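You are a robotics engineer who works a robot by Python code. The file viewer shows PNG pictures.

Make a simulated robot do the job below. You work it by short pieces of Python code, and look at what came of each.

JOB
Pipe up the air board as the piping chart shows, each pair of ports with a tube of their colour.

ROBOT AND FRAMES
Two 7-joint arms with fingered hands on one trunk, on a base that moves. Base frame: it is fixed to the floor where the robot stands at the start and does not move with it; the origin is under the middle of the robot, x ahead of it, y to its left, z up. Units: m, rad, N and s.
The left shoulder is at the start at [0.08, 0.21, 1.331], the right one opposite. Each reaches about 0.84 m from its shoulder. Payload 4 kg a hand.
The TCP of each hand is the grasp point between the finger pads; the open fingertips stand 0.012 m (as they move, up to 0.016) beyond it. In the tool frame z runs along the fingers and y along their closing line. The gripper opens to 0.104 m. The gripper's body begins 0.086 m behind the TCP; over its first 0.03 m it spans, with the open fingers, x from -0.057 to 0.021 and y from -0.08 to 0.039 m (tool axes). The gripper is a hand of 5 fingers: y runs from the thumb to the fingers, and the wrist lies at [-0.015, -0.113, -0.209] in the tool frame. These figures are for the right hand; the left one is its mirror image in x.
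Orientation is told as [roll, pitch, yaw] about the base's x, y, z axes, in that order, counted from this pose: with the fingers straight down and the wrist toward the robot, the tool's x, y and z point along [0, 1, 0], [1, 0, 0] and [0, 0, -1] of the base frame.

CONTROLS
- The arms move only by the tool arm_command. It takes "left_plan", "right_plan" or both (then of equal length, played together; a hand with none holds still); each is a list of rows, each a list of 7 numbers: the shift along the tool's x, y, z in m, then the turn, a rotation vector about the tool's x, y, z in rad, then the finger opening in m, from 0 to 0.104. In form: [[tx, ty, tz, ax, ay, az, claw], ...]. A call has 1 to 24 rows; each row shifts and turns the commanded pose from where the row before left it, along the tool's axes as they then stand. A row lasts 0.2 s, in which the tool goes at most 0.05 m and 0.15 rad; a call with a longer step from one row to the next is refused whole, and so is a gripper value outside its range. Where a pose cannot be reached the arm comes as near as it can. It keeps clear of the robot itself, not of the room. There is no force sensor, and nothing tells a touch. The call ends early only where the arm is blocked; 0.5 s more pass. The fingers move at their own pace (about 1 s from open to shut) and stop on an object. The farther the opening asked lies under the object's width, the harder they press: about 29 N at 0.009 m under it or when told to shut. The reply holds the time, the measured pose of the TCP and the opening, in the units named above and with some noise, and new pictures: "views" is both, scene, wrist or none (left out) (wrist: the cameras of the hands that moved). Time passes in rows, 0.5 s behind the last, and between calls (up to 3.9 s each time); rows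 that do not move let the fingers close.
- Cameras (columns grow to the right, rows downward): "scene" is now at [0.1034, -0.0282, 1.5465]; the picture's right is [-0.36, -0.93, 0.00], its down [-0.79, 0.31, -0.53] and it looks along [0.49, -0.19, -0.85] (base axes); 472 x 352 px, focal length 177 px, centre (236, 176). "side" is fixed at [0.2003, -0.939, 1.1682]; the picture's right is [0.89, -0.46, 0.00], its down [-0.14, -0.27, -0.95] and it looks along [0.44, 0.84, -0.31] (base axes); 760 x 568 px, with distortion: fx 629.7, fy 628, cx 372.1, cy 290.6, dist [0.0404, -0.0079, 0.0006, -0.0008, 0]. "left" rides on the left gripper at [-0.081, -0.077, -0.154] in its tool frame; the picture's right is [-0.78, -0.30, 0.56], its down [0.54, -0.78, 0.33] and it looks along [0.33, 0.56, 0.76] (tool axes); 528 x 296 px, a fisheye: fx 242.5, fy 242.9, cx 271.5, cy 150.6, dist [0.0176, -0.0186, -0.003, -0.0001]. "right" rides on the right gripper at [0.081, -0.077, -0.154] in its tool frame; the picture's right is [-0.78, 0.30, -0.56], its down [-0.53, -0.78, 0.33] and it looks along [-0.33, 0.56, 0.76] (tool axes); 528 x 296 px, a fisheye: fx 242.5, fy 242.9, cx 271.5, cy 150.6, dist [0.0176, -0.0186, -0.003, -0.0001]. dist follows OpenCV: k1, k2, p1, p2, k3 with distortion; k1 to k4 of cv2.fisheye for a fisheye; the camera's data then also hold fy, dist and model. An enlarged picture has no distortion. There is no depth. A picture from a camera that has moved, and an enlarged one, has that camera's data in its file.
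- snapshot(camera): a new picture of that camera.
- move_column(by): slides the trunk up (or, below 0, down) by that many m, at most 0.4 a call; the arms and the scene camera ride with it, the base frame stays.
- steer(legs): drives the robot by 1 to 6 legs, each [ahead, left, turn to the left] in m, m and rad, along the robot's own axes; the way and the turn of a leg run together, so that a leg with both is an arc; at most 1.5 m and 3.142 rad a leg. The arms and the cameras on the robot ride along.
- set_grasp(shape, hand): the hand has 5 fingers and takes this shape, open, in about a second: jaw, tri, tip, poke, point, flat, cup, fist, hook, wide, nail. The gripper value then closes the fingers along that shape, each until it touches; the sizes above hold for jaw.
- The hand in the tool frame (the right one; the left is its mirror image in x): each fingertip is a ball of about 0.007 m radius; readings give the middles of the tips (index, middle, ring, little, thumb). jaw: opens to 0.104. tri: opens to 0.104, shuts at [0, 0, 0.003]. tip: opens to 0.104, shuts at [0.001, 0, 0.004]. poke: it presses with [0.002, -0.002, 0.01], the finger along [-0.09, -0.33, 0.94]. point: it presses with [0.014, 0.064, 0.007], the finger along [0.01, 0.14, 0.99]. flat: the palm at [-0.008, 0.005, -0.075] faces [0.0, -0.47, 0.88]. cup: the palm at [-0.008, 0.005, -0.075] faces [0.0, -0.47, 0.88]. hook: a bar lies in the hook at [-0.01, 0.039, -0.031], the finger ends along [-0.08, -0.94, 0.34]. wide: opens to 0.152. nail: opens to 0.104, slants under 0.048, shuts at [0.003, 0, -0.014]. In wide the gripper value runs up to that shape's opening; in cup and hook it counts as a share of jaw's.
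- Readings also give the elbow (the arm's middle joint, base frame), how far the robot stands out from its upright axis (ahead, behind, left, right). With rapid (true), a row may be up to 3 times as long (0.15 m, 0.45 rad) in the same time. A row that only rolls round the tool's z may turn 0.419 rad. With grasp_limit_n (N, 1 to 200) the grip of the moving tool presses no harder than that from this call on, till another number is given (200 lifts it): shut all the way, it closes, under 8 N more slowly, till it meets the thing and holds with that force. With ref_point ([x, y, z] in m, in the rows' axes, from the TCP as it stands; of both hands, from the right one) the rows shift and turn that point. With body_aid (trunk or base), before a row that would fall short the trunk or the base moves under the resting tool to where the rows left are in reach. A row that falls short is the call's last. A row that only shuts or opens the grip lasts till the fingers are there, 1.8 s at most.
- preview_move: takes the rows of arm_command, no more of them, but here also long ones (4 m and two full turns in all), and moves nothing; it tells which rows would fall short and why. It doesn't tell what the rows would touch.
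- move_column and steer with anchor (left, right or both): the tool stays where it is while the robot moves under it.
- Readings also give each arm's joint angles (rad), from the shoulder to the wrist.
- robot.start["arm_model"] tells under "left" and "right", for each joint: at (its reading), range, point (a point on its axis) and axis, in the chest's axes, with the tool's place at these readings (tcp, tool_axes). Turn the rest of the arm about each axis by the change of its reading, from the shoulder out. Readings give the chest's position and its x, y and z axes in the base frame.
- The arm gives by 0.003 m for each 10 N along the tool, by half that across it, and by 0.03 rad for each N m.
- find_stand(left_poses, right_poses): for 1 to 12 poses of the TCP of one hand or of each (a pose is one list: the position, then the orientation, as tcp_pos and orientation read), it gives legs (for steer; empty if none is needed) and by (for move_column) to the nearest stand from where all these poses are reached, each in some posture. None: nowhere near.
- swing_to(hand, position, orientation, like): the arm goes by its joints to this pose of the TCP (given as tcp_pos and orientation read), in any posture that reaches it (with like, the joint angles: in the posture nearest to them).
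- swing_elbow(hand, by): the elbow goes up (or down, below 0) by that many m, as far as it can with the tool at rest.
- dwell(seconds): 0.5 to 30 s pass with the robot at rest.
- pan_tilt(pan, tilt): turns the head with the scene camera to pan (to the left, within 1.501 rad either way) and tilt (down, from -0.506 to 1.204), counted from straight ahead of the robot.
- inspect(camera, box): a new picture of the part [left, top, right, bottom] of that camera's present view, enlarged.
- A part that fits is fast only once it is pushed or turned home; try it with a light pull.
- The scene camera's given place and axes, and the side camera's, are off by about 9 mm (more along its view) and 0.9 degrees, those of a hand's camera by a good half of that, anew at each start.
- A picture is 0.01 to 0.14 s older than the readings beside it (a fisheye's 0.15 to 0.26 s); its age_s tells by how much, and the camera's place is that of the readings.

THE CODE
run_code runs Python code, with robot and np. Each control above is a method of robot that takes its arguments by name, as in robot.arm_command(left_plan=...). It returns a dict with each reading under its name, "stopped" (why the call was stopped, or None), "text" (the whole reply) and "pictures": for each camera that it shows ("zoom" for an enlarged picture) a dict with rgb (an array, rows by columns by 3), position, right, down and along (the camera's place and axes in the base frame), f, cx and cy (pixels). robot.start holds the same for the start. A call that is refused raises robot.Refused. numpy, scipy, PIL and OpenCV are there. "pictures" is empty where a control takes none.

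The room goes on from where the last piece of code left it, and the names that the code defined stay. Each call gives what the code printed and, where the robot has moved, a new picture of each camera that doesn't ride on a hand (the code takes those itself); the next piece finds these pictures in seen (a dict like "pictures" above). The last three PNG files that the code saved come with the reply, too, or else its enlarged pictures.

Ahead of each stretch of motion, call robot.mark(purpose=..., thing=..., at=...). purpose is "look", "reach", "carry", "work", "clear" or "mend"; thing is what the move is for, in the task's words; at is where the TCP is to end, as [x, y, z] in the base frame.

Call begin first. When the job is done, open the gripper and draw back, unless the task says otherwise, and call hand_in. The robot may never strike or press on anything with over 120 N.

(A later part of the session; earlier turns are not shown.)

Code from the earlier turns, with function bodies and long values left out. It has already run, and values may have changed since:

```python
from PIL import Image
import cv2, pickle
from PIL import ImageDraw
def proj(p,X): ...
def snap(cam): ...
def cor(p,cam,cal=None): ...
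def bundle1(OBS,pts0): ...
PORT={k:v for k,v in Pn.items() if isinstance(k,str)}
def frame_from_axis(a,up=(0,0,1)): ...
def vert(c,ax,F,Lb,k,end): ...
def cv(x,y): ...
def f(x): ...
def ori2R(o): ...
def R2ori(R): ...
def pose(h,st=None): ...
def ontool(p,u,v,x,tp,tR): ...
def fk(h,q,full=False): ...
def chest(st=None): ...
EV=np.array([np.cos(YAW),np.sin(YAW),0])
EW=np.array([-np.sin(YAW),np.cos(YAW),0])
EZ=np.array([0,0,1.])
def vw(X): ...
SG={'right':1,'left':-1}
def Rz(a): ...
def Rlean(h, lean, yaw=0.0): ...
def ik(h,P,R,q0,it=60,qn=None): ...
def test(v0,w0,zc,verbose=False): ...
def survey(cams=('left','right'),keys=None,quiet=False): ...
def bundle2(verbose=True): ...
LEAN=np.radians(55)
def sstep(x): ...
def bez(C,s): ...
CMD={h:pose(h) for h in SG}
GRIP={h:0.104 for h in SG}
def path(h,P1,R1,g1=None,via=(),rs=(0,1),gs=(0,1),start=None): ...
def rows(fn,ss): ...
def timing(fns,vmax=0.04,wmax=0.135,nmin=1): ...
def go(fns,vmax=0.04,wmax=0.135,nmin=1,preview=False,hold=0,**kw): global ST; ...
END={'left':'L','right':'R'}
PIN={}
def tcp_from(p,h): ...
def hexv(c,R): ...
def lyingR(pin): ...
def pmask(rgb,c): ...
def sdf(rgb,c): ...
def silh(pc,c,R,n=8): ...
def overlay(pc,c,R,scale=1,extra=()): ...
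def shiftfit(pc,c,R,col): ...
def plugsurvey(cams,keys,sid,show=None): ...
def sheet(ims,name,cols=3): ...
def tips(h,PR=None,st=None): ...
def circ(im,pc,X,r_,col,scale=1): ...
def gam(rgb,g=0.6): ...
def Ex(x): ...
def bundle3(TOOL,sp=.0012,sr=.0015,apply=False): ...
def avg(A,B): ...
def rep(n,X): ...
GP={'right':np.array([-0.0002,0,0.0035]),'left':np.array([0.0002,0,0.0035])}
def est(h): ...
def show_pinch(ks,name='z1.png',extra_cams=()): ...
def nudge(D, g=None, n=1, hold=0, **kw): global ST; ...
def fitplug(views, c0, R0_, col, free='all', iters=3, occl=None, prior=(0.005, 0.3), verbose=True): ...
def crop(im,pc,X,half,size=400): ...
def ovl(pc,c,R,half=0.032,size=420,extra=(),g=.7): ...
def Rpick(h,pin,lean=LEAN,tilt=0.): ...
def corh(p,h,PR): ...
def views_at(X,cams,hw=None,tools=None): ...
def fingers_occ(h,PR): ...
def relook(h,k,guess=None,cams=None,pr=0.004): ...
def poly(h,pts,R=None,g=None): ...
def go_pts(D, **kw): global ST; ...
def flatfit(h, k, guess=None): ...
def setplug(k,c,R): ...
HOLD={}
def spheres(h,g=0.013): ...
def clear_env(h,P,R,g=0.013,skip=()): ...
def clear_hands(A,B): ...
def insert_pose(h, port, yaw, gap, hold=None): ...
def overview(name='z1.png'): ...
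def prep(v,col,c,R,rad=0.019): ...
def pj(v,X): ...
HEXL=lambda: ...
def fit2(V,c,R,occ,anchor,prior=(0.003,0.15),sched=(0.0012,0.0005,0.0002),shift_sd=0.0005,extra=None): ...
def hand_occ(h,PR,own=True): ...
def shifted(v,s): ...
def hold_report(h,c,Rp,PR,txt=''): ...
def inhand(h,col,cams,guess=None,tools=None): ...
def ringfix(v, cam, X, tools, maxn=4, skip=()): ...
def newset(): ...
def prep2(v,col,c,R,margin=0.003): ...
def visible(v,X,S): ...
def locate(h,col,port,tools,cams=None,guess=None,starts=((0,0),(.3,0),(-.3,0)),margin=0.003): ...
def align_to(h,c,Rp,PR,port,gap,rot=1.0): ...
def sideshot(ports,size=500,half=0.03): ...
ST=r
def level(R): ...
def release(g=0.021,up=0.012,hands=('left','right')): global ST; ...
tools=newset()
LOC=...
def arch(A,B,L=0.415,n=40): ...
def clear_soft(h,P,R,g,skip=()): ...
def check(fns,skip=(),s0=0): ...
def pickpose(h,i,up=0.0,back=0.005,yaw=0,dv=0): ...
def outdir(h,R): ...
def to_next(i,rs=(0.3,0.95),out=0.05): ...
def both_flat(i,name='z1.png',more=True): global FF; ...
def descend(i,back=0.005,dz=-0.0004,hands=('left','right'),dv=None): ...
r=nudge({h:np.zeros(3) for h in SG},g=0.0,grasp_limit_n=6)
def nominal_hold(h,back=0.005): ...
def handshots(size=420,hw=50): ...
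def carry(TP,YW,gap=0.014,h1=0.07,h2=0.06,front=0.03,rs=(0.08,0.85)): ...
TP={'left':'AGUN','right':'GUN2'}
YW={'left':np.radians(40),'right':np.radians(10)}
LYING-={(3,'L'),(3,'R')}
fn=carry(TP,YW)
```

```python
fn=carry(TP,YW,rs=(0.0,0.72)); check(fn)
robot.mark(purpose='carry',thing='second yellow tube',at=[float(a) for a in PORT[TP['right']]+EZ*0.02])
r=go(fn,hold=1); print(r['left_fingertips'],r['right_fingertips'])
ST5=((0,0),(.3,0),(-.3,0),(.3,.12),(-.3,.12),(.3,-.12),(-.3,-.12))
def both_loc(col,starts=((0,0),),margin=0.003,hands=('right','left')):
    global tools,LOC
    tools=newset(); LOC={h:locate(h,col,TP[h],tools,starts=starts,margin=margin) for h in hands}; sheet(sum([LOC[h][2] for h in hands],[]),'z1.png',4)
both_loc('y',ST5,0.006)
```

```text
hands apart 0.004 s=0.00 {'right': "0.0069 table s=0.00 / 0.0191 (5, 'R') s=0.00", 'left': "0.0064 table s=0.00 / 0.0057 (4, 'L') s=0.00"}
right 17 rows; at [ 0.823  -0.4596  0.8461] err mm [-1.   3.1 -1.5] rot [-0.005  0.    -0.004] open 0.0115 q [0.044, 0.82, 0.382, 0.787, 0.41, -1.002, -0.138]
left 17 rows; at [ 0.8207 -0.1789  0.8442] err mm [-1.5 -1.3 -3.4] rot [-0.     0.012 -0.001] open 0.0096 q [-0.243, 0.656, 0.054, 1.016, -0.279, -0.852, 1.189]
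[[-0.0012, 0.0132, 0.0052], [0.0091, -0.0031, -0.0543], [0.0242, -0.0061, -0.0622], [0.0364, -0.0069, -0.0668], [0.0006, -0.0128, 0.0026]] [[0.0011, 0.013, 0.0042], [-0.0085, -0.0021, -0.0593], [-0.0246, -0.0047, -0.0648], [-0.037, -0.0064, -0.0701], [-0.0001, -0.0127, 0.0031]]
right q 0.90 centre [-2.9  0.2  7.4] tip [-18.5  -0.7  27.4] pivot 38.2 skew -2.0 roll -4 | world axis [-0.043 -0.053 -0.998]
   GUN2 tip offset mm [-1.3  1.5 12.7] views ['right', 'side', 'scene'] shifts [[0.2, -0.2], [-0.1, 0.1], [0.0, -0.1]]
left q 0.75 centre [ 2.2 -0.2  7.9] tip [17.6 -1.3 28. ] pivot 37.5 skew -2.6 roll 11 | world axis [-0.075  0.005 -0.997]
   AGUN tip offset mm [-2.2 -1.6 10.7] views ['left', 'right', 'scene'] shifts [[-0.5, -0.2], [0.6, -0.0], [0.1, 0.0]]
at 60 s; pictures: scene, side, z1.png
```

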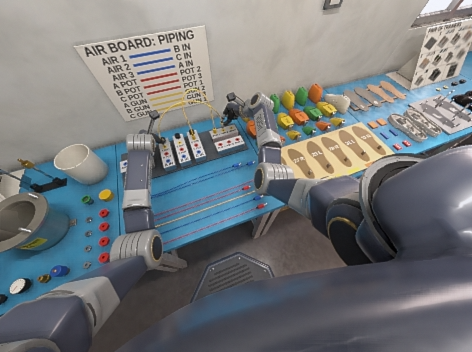

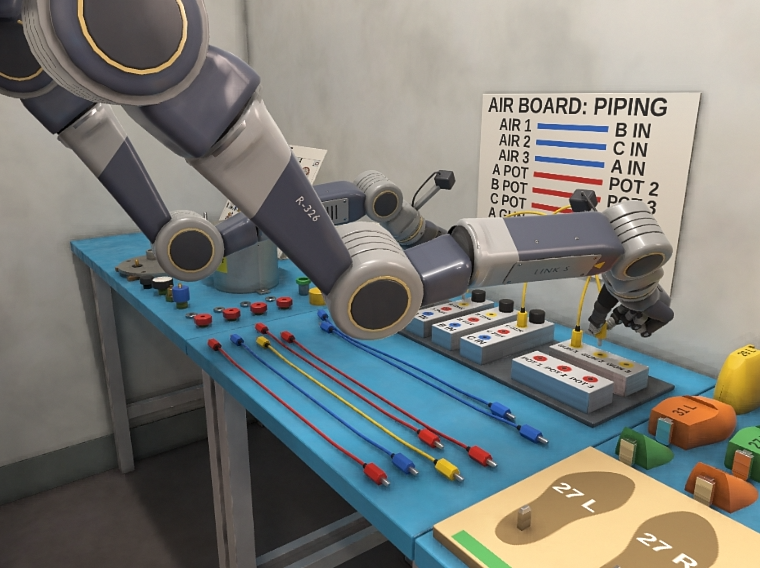

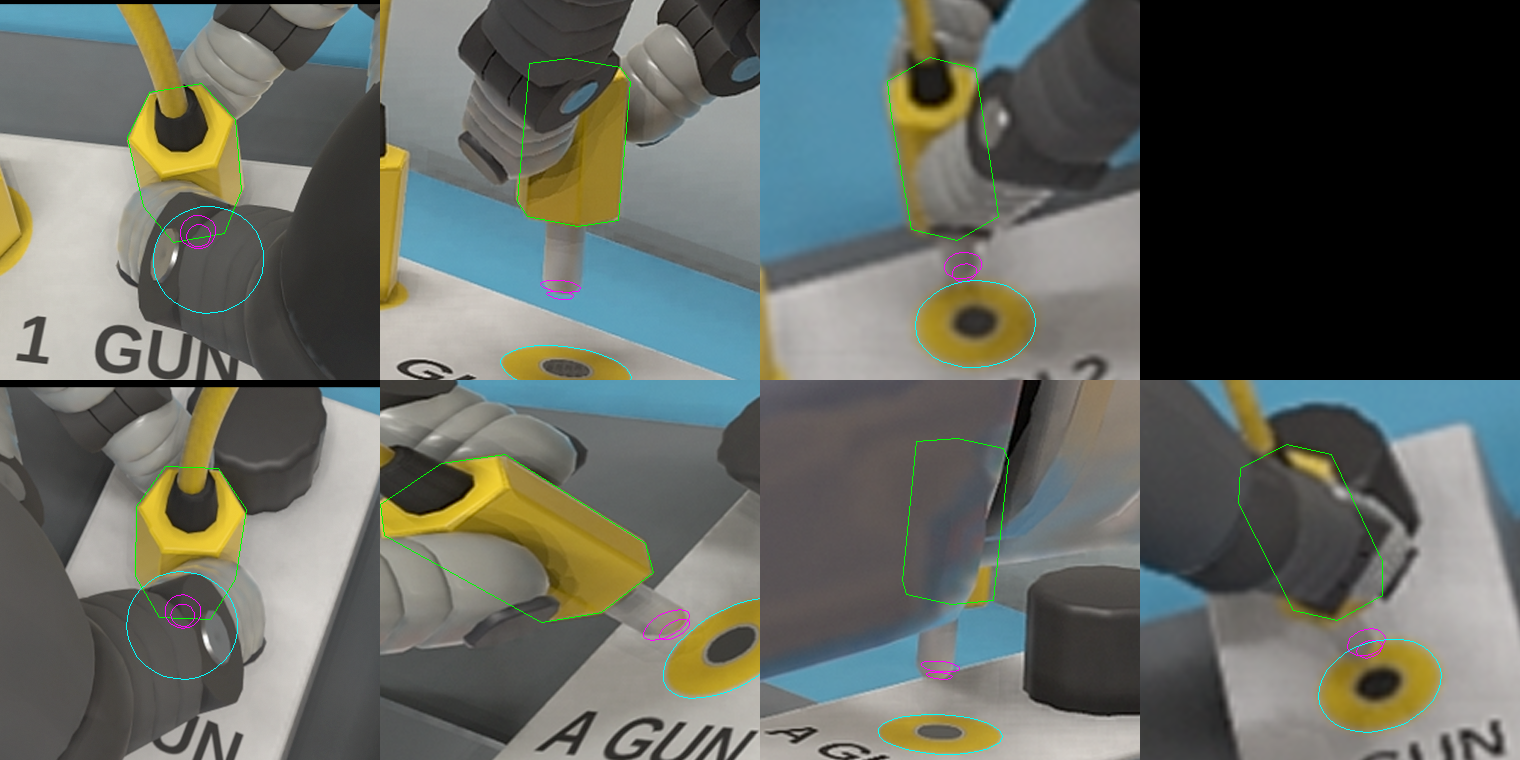

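```python
def align(col,gap=0.0025,rot=1.0,hands=('right','left')):
    fn={}
    for h in hands:
        CMD[h]=tools[h]; P,R=align_to(h,LOC[h][0],LOC[h][1],tools[h],TP[h],gap,rot); fn[h]=path(h,P,R,via=[P+EZ*max(0.002,0.5*(CMD[h][0][2]-P[2]))],rs=(0,.8))
    check(fn); r=go(fn,nmin=2,hold=1); both_loc(col,starts=((0,0),(0,.06),(0,-.06)),hands=hands)
robot.mark(purpose='work',thing='yellow plugs into A GUN and GUN 2',at=[float(a) for a in PORT[TP['right']]+EZ*0.02])
align('y')
```

```text
hands apart 0.212 s=0.00 {'right': '0.0247 GUN s=1.00 / 0.0292 arch0 s=0.00', 'left': '0.0137 knobA s=1.00 / 0.1162 arch0 s=0.00'}
right 3 rows; at [ 0.8209 -0.4646  0.8368] err mm [-2.6 -1.6  1.1] rot [0.005 0.001 0.001] open 0.0115 q [0.063, 0.801, 0.419, 0.747, 0.511, -0.965, -0.239]
left 3 rows; at [ 0.8212 -0.1751  0.8367] err mm [-0.   1.6  1. ] rot [ 0.002 -0.003 -0.002] open 0.008 q [-0.241, 0.597, 0.054, 1.031, -0.314, -0.737, 1.229]
right q 0.74 centre [-2.6  1.   8. ] tip [-18.1   0.5  28.2] pivot 37.5 skew -1.1 roll -5 | world axis [ 0.019  0.012 -1.   ]
   GUN2 tip offset mm [0.3 0.  2.8] views ['right', 'side', 'scene'] shifts [[-0.2, 0.2], [-0.2, 0.4], [0.0, -0.8]]
left q 0.83 centre [ 1.1 -0.6  7.3] tip [16.7 -1.5 27.4] pivot 37.7 skew -2.0 roll 12 | world axis [ 0.008  0.008 -1.   ]
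   AGUN tip offset mm [0.2 0.8 4. ] views ['left', 'right', 'scene'] shifts [[-0.8, 0.5], [0.7, 0.8], [-0.1, -0.6]]
at 61 s; pictures: scene, side, z1.png
```

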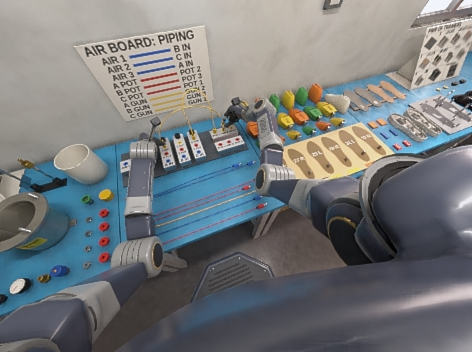

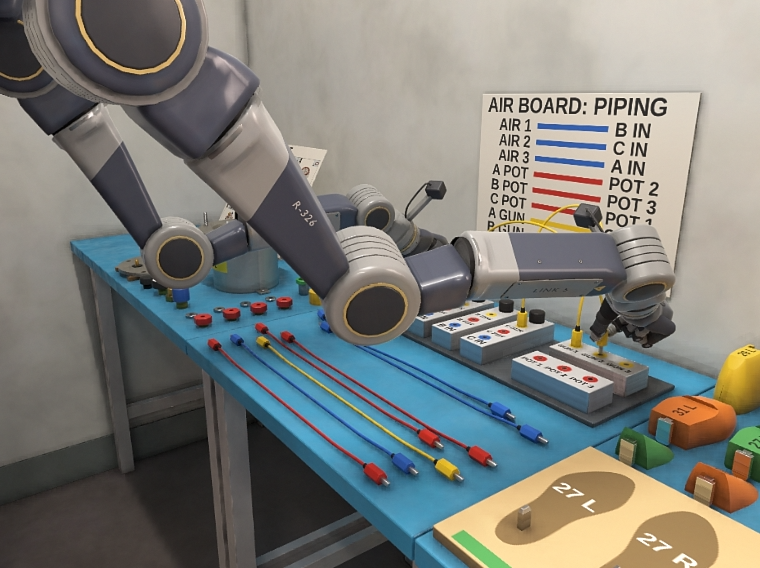

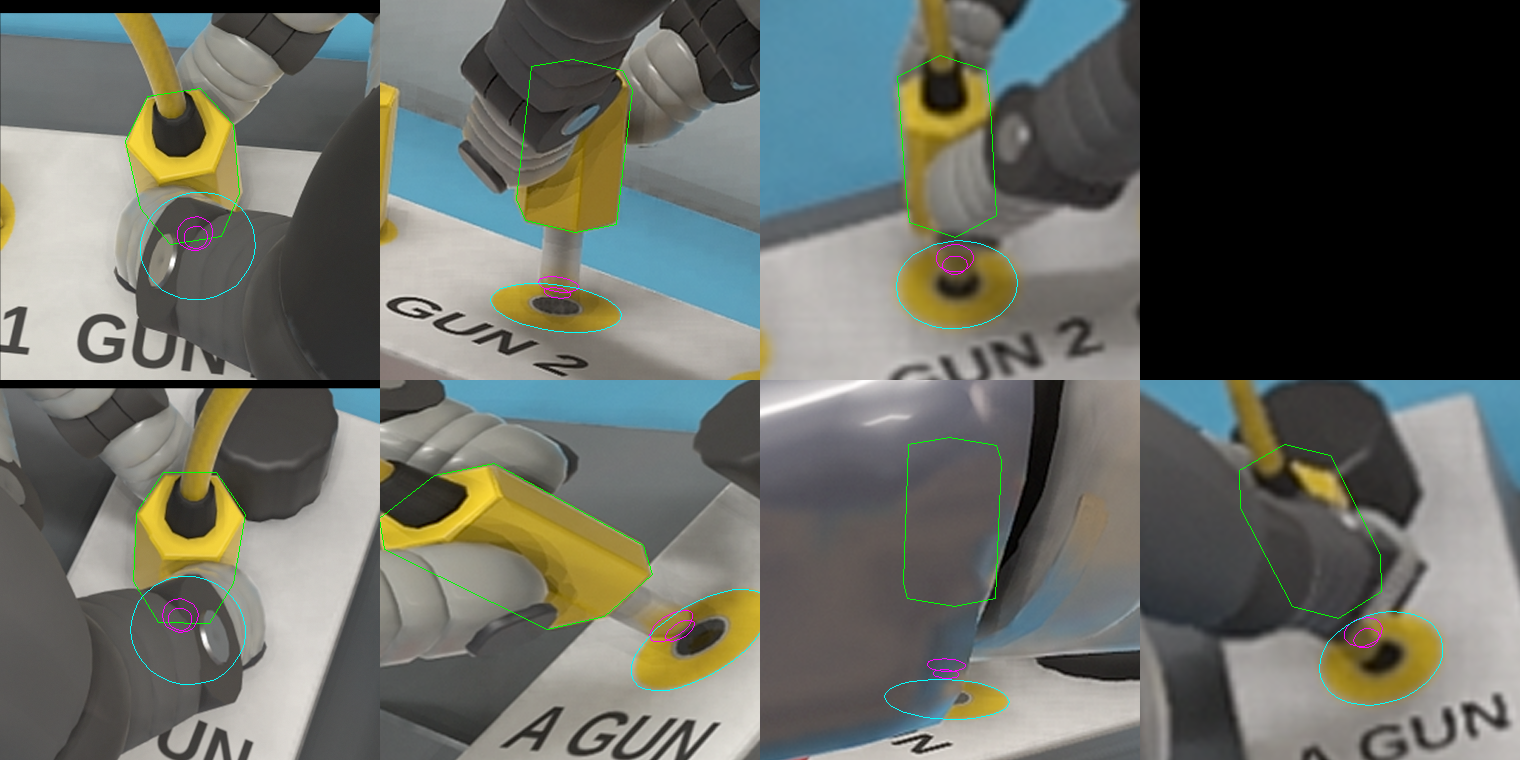

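```python
for h in SG:
    a=pose(h); b=tcp_from(snap(h),h); print(h,vw(b[0]-a[0])*1000, vw(tools[h][0]-a[0])*1000)
both_loc('y',starts=((0,0),(0,.06),(0,-.06)))
print(ST['chest position'],ST['chest axes'],snap('scene')['position'])
```

```text
right [ 2.9096  1.6519 -1.0208] [ 1.4548  0.8259 -0.5104]
left [ 0.1949 -0.7128 -1.1072] [ 0.0975 -0.3564 -0.5536]
right q 0.82 centre [-2.9  0.6  8.3] tip [-18.6  -0.1  28.3] pivot 38.1 skew -1.6 roll -3 | world axis [ 0.007  0.003 -1.   ]
   GUN2 tip offset mm [-0.3 -0.2  2.4] views ['right', 'side', 'scene'] shifts [[-0.2, -0.2], [-0.0, 0.0], [0.1, -0.0]]
left q 0.83 centre [ 1.1 -0.5  7.2] tip [16.6 -1.3 27.3] pivot 37.6 skew -2.0 roll 12 | world axis [ 0.01   0.008 -1.   ]
   AGUN tip offset mm [0.4 0.9 4.1] views ['left', 'right', 'scene'] shifts [[-0.8, 0.6], [0.8, 1.0], [-0.3, -0.7]]
[0.1541, -0.2407, 1.211] [[0.9905, 0.1371, -0.0033], [-0.1371, 0.9906, 0.0005], [0.0034, 0.0, 1.0]] [ 0.258  -0.2533  1.4266]
at 61 s; pictures: z1.png
```

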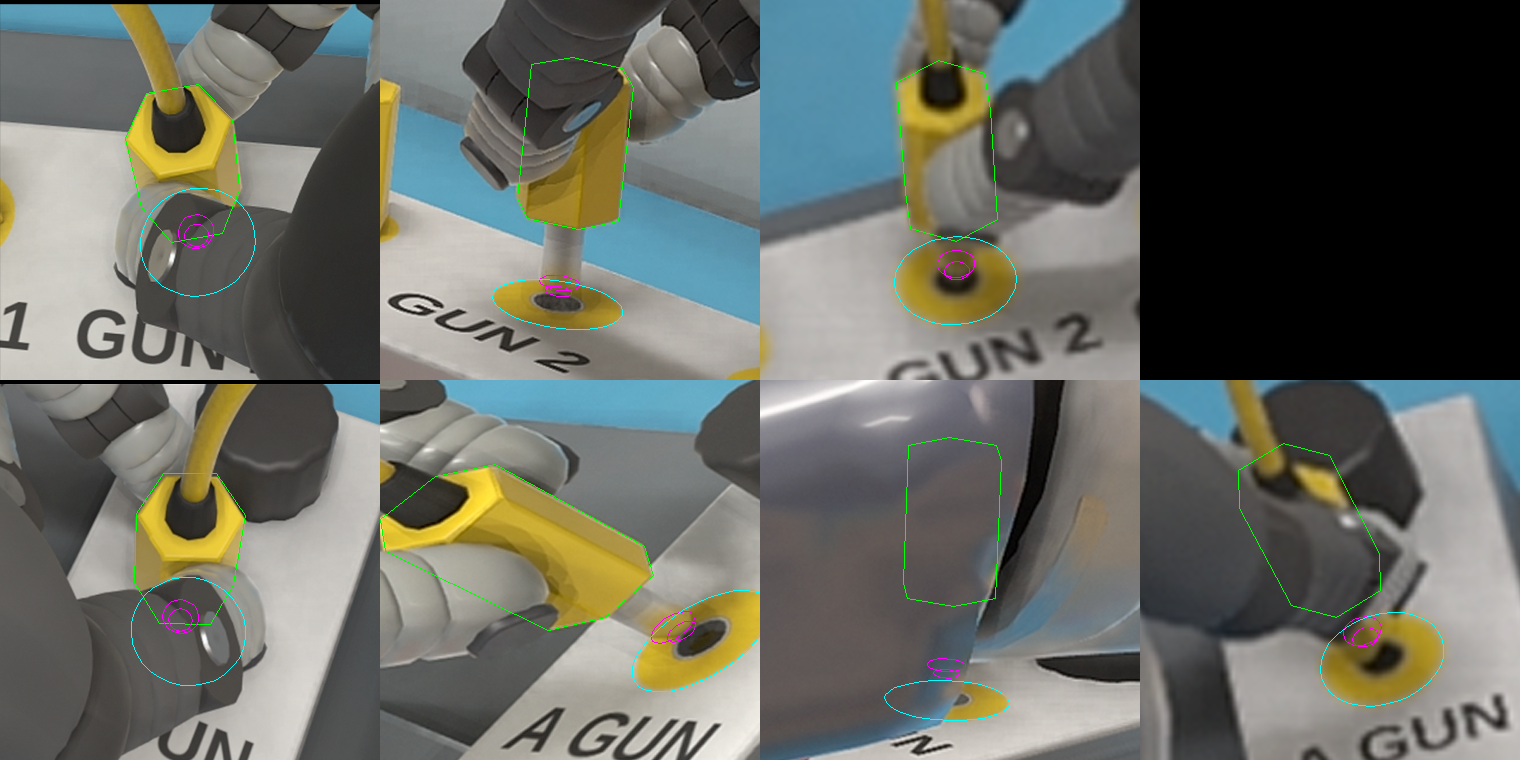

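```python
o=locate('left','y','AGUN',tools,cams=['left','right'],starts=((0,0),(0,.06),(0,-.06)))
def bigview(cam,X,half=0.014,size=600,port=None,c=None,Rp=None):
    v=views_at(X,[cam],tools=tools)[0]; r_,u,w=crop(None,v,X,half); s=size/(2*r_); M=np.array([[s,0,size/2-s*u],[0,s,size/2-s*w]])
    q=dict(v); q['rgb']=cv2.warpAffine(gam(v['rgb'],.8),M,(size,size),flags=cv2.INTER_CUBIC); q['f']=v['f']*s; q['cx']=v['cx']*s+M[0,2]; q['cy']=v['cy']*s+M[1,2]
    im=Image.fromarray(q['rgb']); d=ImageDraw.Draw(im); an=np.linspace(0,2*np.pi,33)
    if port:
        d.line([tuple(x) for x in proj(q,PORT[port]+0.0098*np.c_[np.cos(an),np.sin(an),0*an])],fill='cyan')
        rt=np.cross(PORT[port]-q['position'],EZ); rt/=np.linalg.norm(rt)
        for e in(-.003,.003): d.line([tuple(x) for x in proj(q,[PORT[port]+rt*e,PORT[port]+rt*e+EZ*0.018])],fill='lime')
    return im
sheet([bigview('right',PORT['AGUN']+EZ*.006,0.028,port='AGUN'),bigview('scene',PORT['AGUN']+EZ*.006,0.016,port='AGUN')],'z1.png',2)
```

```text
left q 0.89 centre [ 2.2 -0.6  7.8] tip [17.8 -1.5 27.8] pivot 37.9 skew -2.0 roll 11 | world axis [ 0.006  0.011 -1.   ]
   AGUN tip offset mm [-0.1  1.3  2.9] views ['left', 'right'] shifts [[-0.3, -0.1], [0.4, 0.1]]
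at 61 s; pictures: z1.png
```

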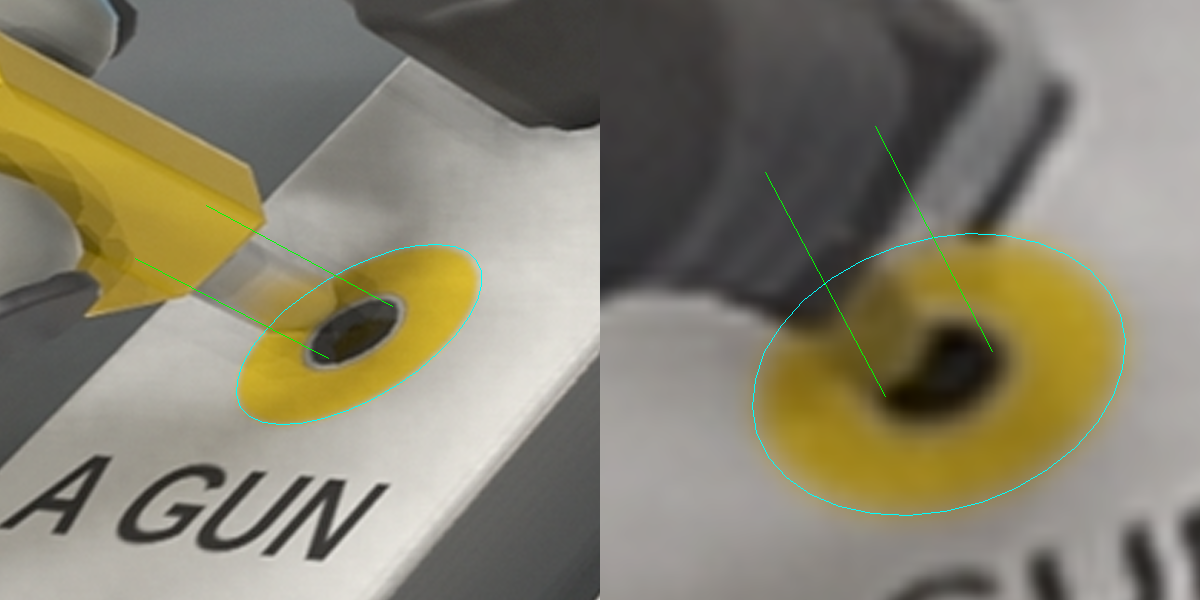

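```python
LOC['left']=(o[0],o[1],o[2],EV*-0.0002+EW*0.00145+EZ*0.0029)
def enter(col,depth=0.004,hands=('right','left'),look=True):
    D={}
    for h in hands:
        CMD[h]=tools[h]; off=LOC[h][3]; P=tools[h][0]-off*[1,1,0]*0.9
        D[h]=[P-EZ*max(0,off[2]-0.0012),P-EZ*(off[2]+0.001),P-EZ*(off[2]+depth)]
    r=go_pts(D)
    if look: both_loc(col,hands=hands)
enter('y')
```

```text
right at [ 0.8227 -0.4651  0.8302] err mm [ 0.  -1.4  0.3] rot [ 0.001  0.001 -0.001] open 0.0112 
left at [ 0.8201 -0.1755  0.829 ] err mm [-1.4  1.3 -0.2] rot [-0.002 -0.    -0.001] open 0.008 
right q 0.90 centre [-1.1 -0.4  8.8] tip [-16.9   0.4  28.6] pivot 38.7 skew 1.8 roll -6 | world axis [ 0.064 -0.017 -0.998]
   GUN2 tip offset mm [ 0.2  0.  -2.6] views ['right', 'side', 'scene'] shifts [[-0.6, -0.1], [-0.0, 0.1], [0.2, -0.2]]
left q 0.97 centre [ 0.4 -0.3  8. ] tip [15.7 -1.6 28.2] pivot 37.1 skew -3.1 roll 16 | world axis [ 0.001 -0.014 -1.   ]
   AGUN tip offset mm [-0.3 -1.4 -2.6] views ['left', 'right', 'scene'] shifts [[-1.0, -0.3], [0.3, 0.1], [0.3, -0.1]]
at 62 s; pictures: scene, side, z1.png
```

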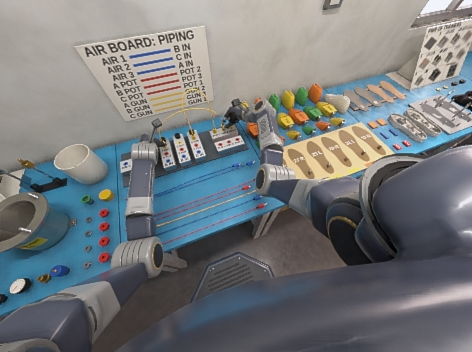

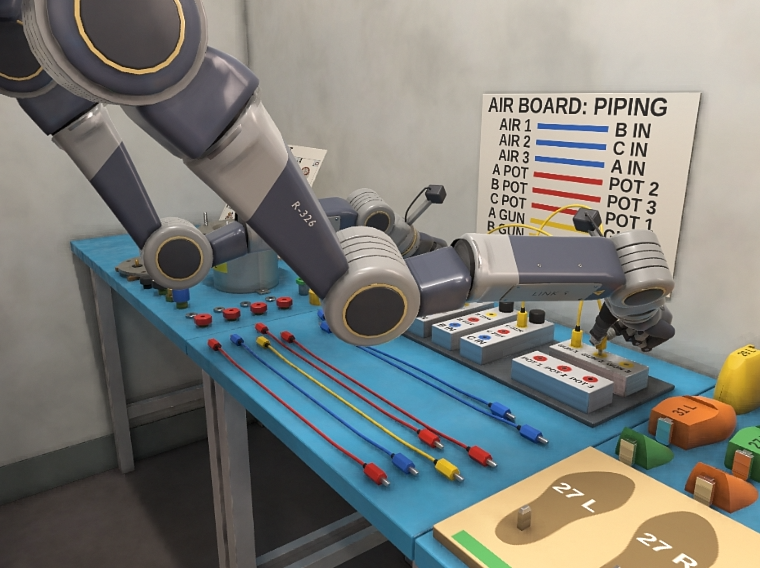

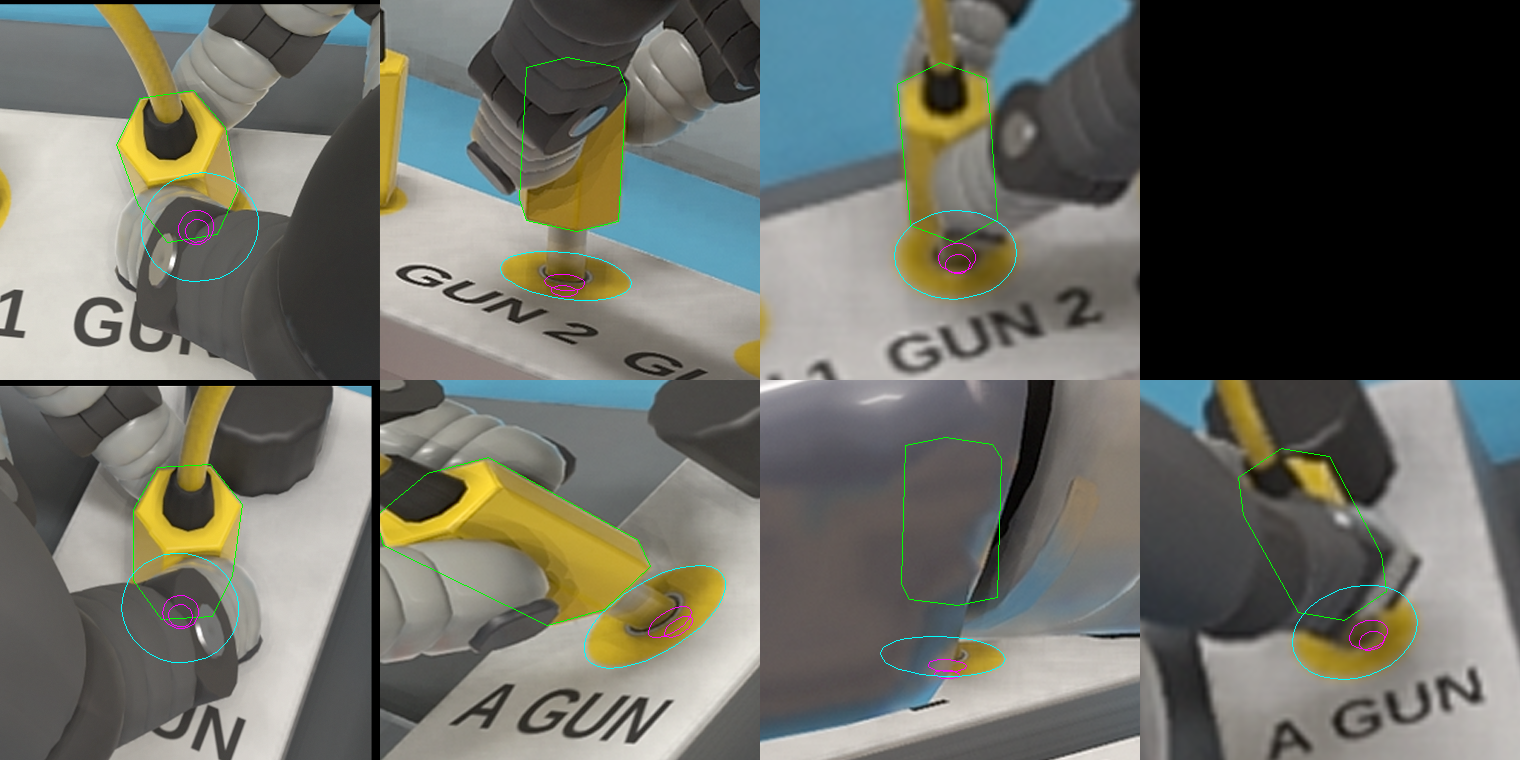

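```python
def press(col,lat=None,extra=0.0095,hands=('right','left'),force=20):
    D={}
    for h in hands:
        P=CMD[h][0]; L=(lat or {}).get(h,np.zeros(3)); tot=0.013+LOC[h][3][2]+extra
        D[h]=[P+L*0.6]+[P+L-EZ*tot*t for t in(.15,.4,.65,.87,1)]
    r=go_pts(D,grasp_limit_n=force); print(r['left_fingertips'][0::4],r['right_fingertips'][0::4])
    tl={k:est(k)[0] for k in SG}
    for h in hands:
        P,R=tl[h]; c,Rp=HOLD[h]; Rw=R@Rp; HOLD[h]=(R.T@(PORT[TP[h]]+EZ*max(0.0124,(P+R@c)[2]-PORT[TP[h]][2]+0.001)-P),R.T@Ex(np.cross(Rw[:,2],-EZ))@Rw)
        print(h,'tips over port',[np.round(vw(t-PORT[TP[h]])*1000,1) for t in tips(h,tl[h])[[0,4]]])
    both_loc(col,starts=((0,0),(.25,0),(-.25,0)),margin=0.004,hands=hands)
press('y',{'right':EV*0.0008})
sheet(sideshot([TP['right']],600,0.028)+[bigview('right',PORT[TP['left']]+EZ*.008,0.04)],'z2.png',2)
```

```text
right at [ 0.8221 -0.4649  0.8135] err mm [-1.4 -1.3  3.5] rot [ 0.001 -0.001 -0.002] open 0.0001 
left at [ 0.8224 -0.1755  0.8175] err mm [0.9 1.3 8.1] rot [ 0.001 -0.012  0.001] open 0.0086 
[[-0.0006, 0.0111, 0.0044], [-0.0026, -0.0115, 0.003]] [[0.0017, 0.0039, 0.004], [0.0, -0.006, 0.0037]]
right tips over port [array([ 2.7, -0.1, 11.7]), array([-7.3,  0.1, 10.5])]
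left tips over port [array([ 9.7,  8.4, 14.5]), array([-7.2, -6.7, 15.6])]
right q 0.40 centre [-0.6 -3.3  4.6] tip [-17.1  -1.   23.7] pivot 40.8 skew 5.3 roll -2 | world axis [ 0.119 -0.064 -0.991]
   GUN2 tip offset mm [ -1.4  -1.9 -15.5] views ['right'] shifts [[-0.0, 0.1]]
left q 0.80 centre [-0.3 -2.1  6. ] tip [14.9 -4.4 26.3] pivot 36.8 skew -5.2 roll 21 | world axis [-0.013 -0.041 -0.999]
   AGUN tip offset mm [ -0.2  -1.6 -13. ] views ['left', 'right'] shifts [[-0.0, 0.0], [0.0, -0.1]]
at 72 s; pictures: scene, side, z1.png, z2.png
```

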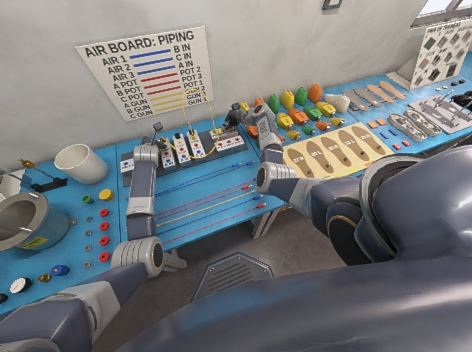

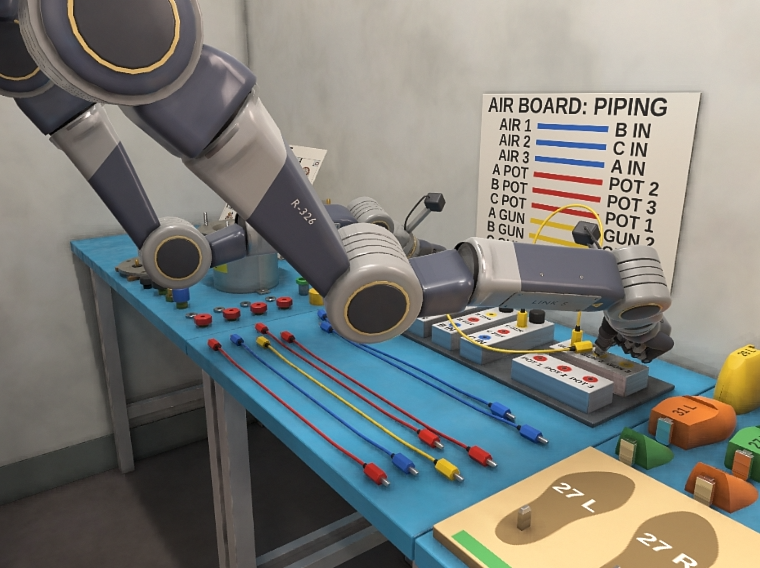

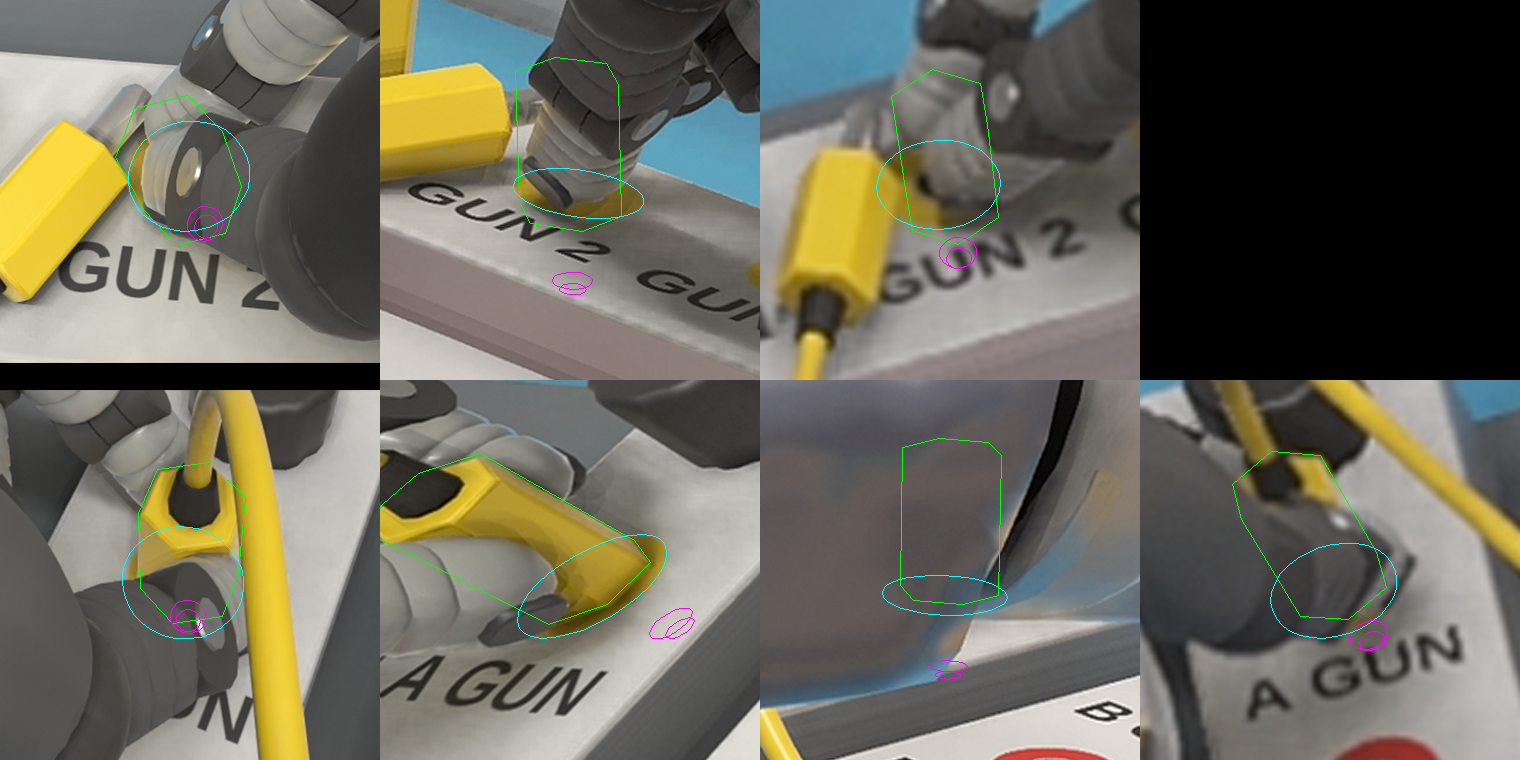

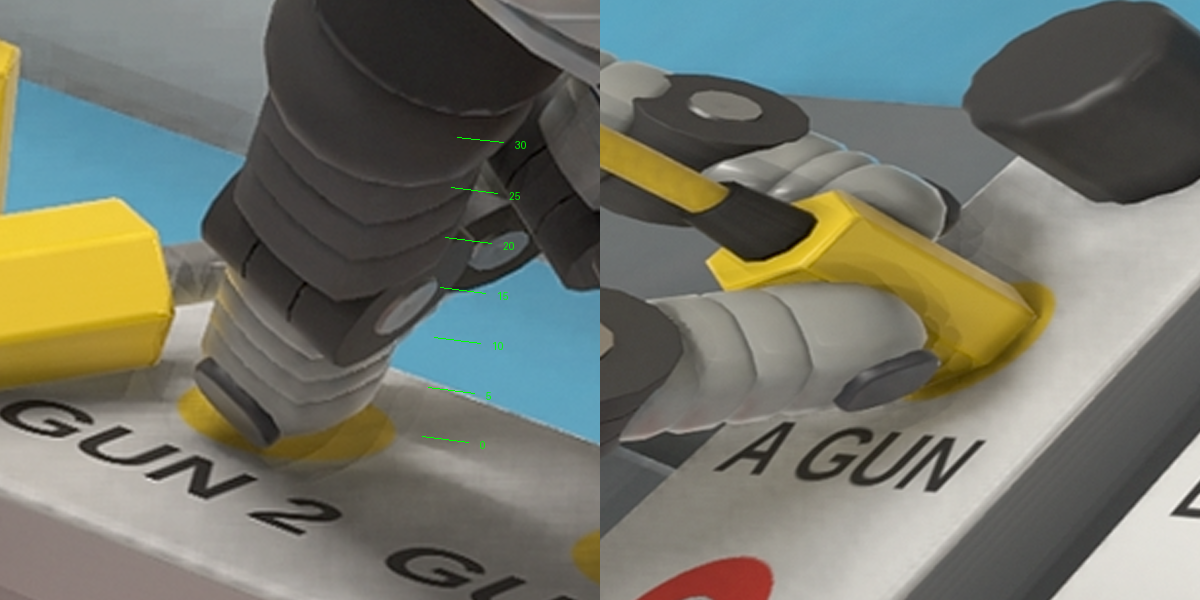

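```python
overview('z1.png')
def findplug(X0,pin0,col,cams,tools=None,occ=(),starts=None):
    V=views_at(X0,cams,hw=56,tools=tools); best=None; Rl=lyingR(pin0)
    for v in V: prep(v,col,X0,Rl)
    for yw,roll in starts or ((0,0),(.25,0),(-.25,0),(0,.4),(0,-.4)):
        o=fit2(V,X0,Rz(yw)@Rl@Ex([0,0,roll]),occ,(X0,Rl),prior=(0.01,0.4),sched=(0.003,0.0012,0.0005,0.0002),shift_sd=np.array([0.0003 if v['cam']=='side' else 0.001 for v in V]))
        if best is None or o[3]<best[3]: best=o
    c,R,sh,cost,q=best; print('q %.2f'%q,vw(c),'pin',vw(R[:,2]),'roll %.2f'%R[2,0],np.round(sh*1000,1).tolist())
    return c,R,[ovl(shifted(v,s),c,R,0.04,380) for v,s in zip(V,sh)]
X0=PORT['GUN2']+EW*0.018-EV*0.016+EZ*0.007; c,R,ims=findplug(X0,EV*0.85-EW*0.53,'y',['right','side','scene'],tools); sheet(ims,'z2.png',3)
print(vw(c-PORT['GUN2']),vw(c-PORT['GUN1']))
```

```text
q 0.38 [ 0.8083 -0.4422  0.8105] pin [ 0.7564 -0.6164  0.2259] roll 0.28 [[-0.3, -1.4], [-0.0, 0.3], [-1.2, -0.9]]
[-0.016   0.0186  0.0103] [-0.0161 -0.0234  0.0103]
at 72 s; pictures: z1.png, z2.png
```

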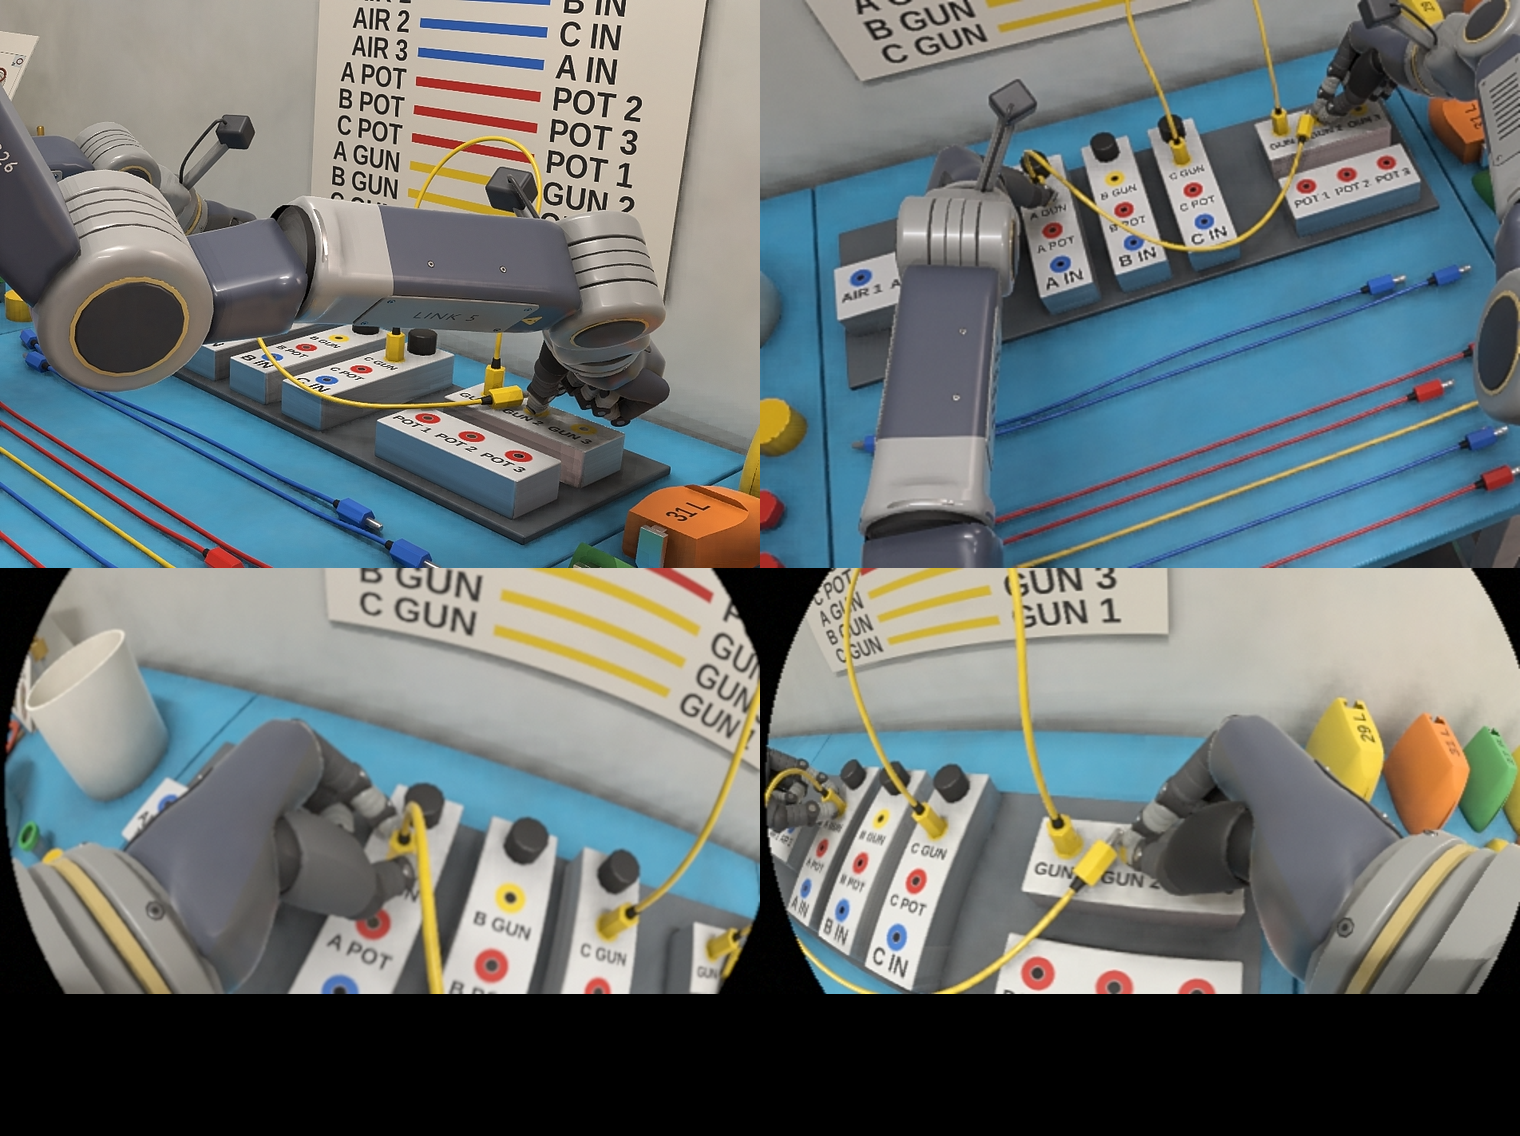

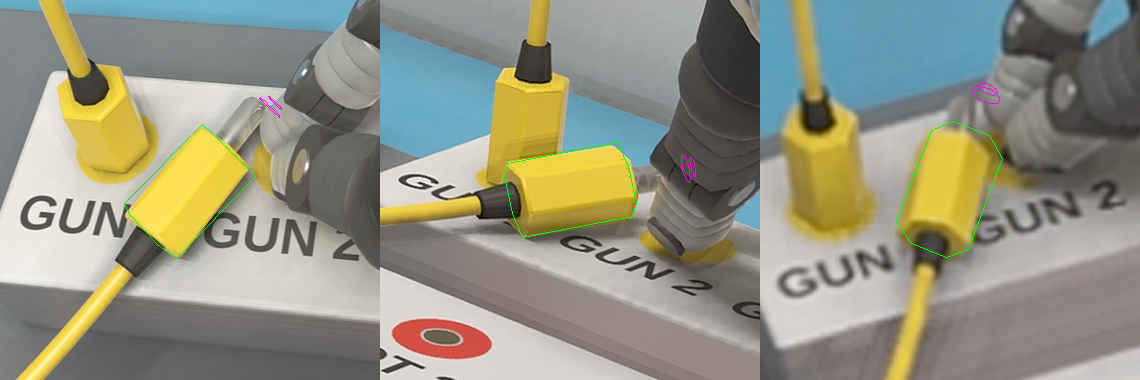

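```python
robot.mark(purpose='clear',thing='second yellow tube',at=[float(a) for a in PORT['AGUN']+EZ*0.05])
# left: unload into a light pull, open; right: just unload and rise
P,R=est('left')[0]; d=P-CMD['left'][0]; d=d*[.5,.5,1]+EZ*0.0015; Rc=CMD['left'][1]; Rr=CMD['right'][1]
lp=[[*map(float,Rc.T@d*0.6),0,0,0,0.],[*map(float,Rc.T@d*0.4),0,0,0,0.],[0,0,0,0,0,0,0.],[0,0,0,0,0,0,0.021],[*map(float,Rc.T@(EZ*0.01)),0,0,0,0.021]]
rp=[[*map(float,Rr.T@(EZ*a-EW*b)),0,0,0,0.] for a,b in((.004,0),(.006,.002),(.008,.004),(.008,.004),(.006,.003))]
r=robot.arm_command(left_plan=lp,right_plan=rp,grasp_limit_n=10); ST=r; GRIP['left']=0.021
tools=newset()
for h in SG: CMD[h]=tools[h]
o=locate('left','y','AGUN',tools,starts=((0,0),(.3,0),(-.3,0)),guess=(tools['left'][1].T@(PORT['AGUN']+EZ*0.0124-tools['left'][0]),tools['left'][1].T@LOC['left'][1]))
X0=c; c,R,ims=findplug(X0,EV*0.85-EW*0.53,'y',['right','side','scene'],tools); sheet(o[2]+ims,'z1.png',4)
```

```text
left q 0.66 centre [ 4.3 -3.9 15.1] tip [19.2 -7.5 35.3] pivot 36.5 skew -8.1 roll -17 | world axis [-0.063 -0.075 -0.995]
   AGUN tip offset mm [ -2.4  -5.5 -10.9] views ['left', 'right'] shifts [[0.1, 0.0], [-0.0, -0.0]]
q 0.13 [ 0.8035 -0.4423  0.8177] pin [ 0.7723 -0.6343 -0.0678] roll 0.23 [[0.7, -3.1], [-0.2, 0.2], [-0.2, 0.0]]
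at 94 s; pictures: scene, side, z1.png
```

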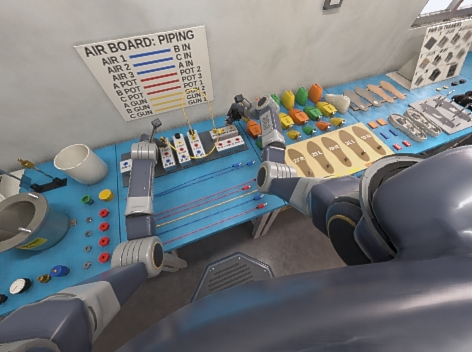

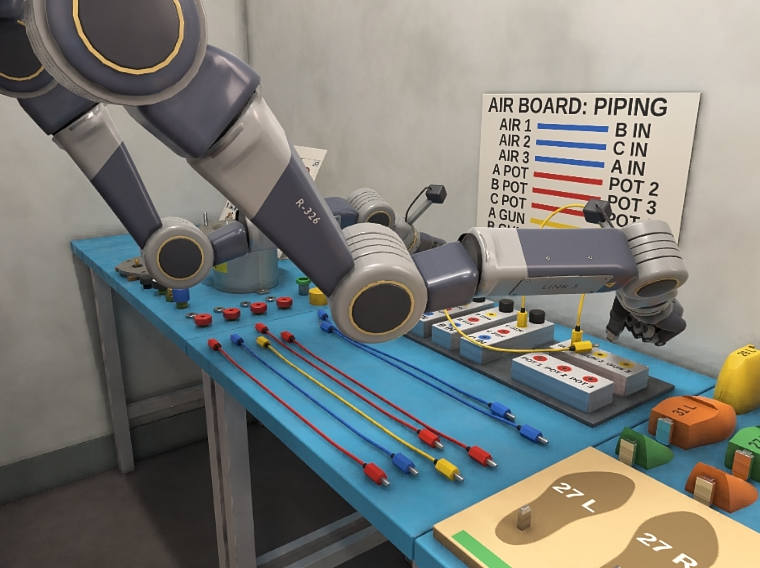

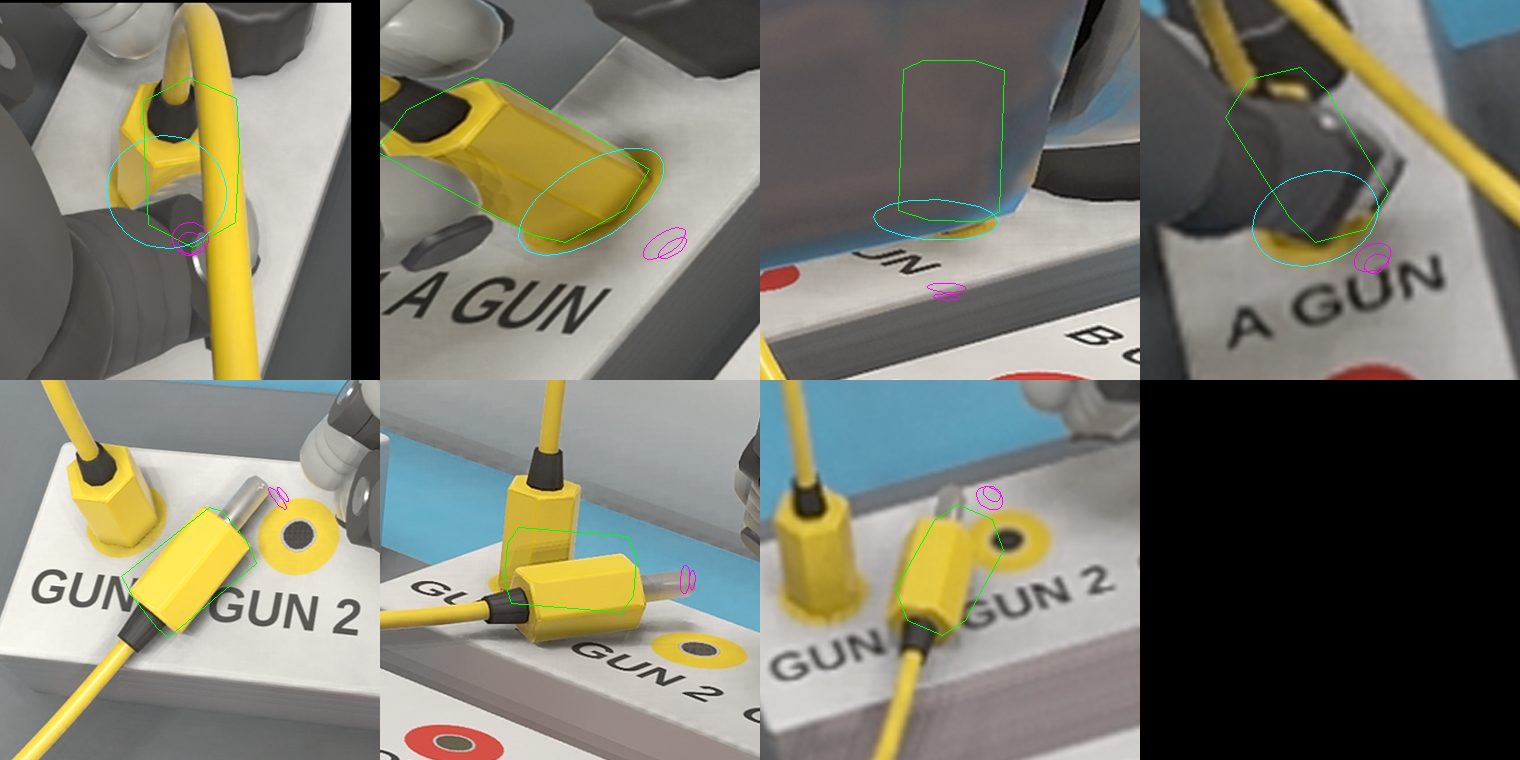

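```python
def cropview(cam,X,half=0.04,size=500,g=.8,hw=None):
    v=views_at(X,[cam],tools=tools,hw=hw)[0]; r_,u,w=crop(None,v,X,half); s=size/(2*r_); M=np.array([[s,0,size/2-s*u],[0,s,size/2-s*w]])
    q=dict(v); q['rgb']=cv2.warpAffine(gam(v['rgb'],g),M,(size,size),flags=cv2.INTER_CUBIC); q['f']=v['f']*s; q['cx']=v['cx']*s+M[0,2]; q['cy']=v['cy']*s+M[1,2]; return q
X0=PORT['GUN2']+EW*0.02-EV*0.02+EZ*0.007
CV=[cropview(k,X0,hw=56) for k in('right','side','scene')]; sheet([Image.fromarray(q['rgb']) for q in CV],'z1.png',3)
print([proj(q,PORT['GUN2']) for q in CV])
```

```text
[array([398.6181, 162.1508]), array([429.8509, 300.8648]), array([329.1789, 164.7637])]
at 98 s; pictures: z1.png
```

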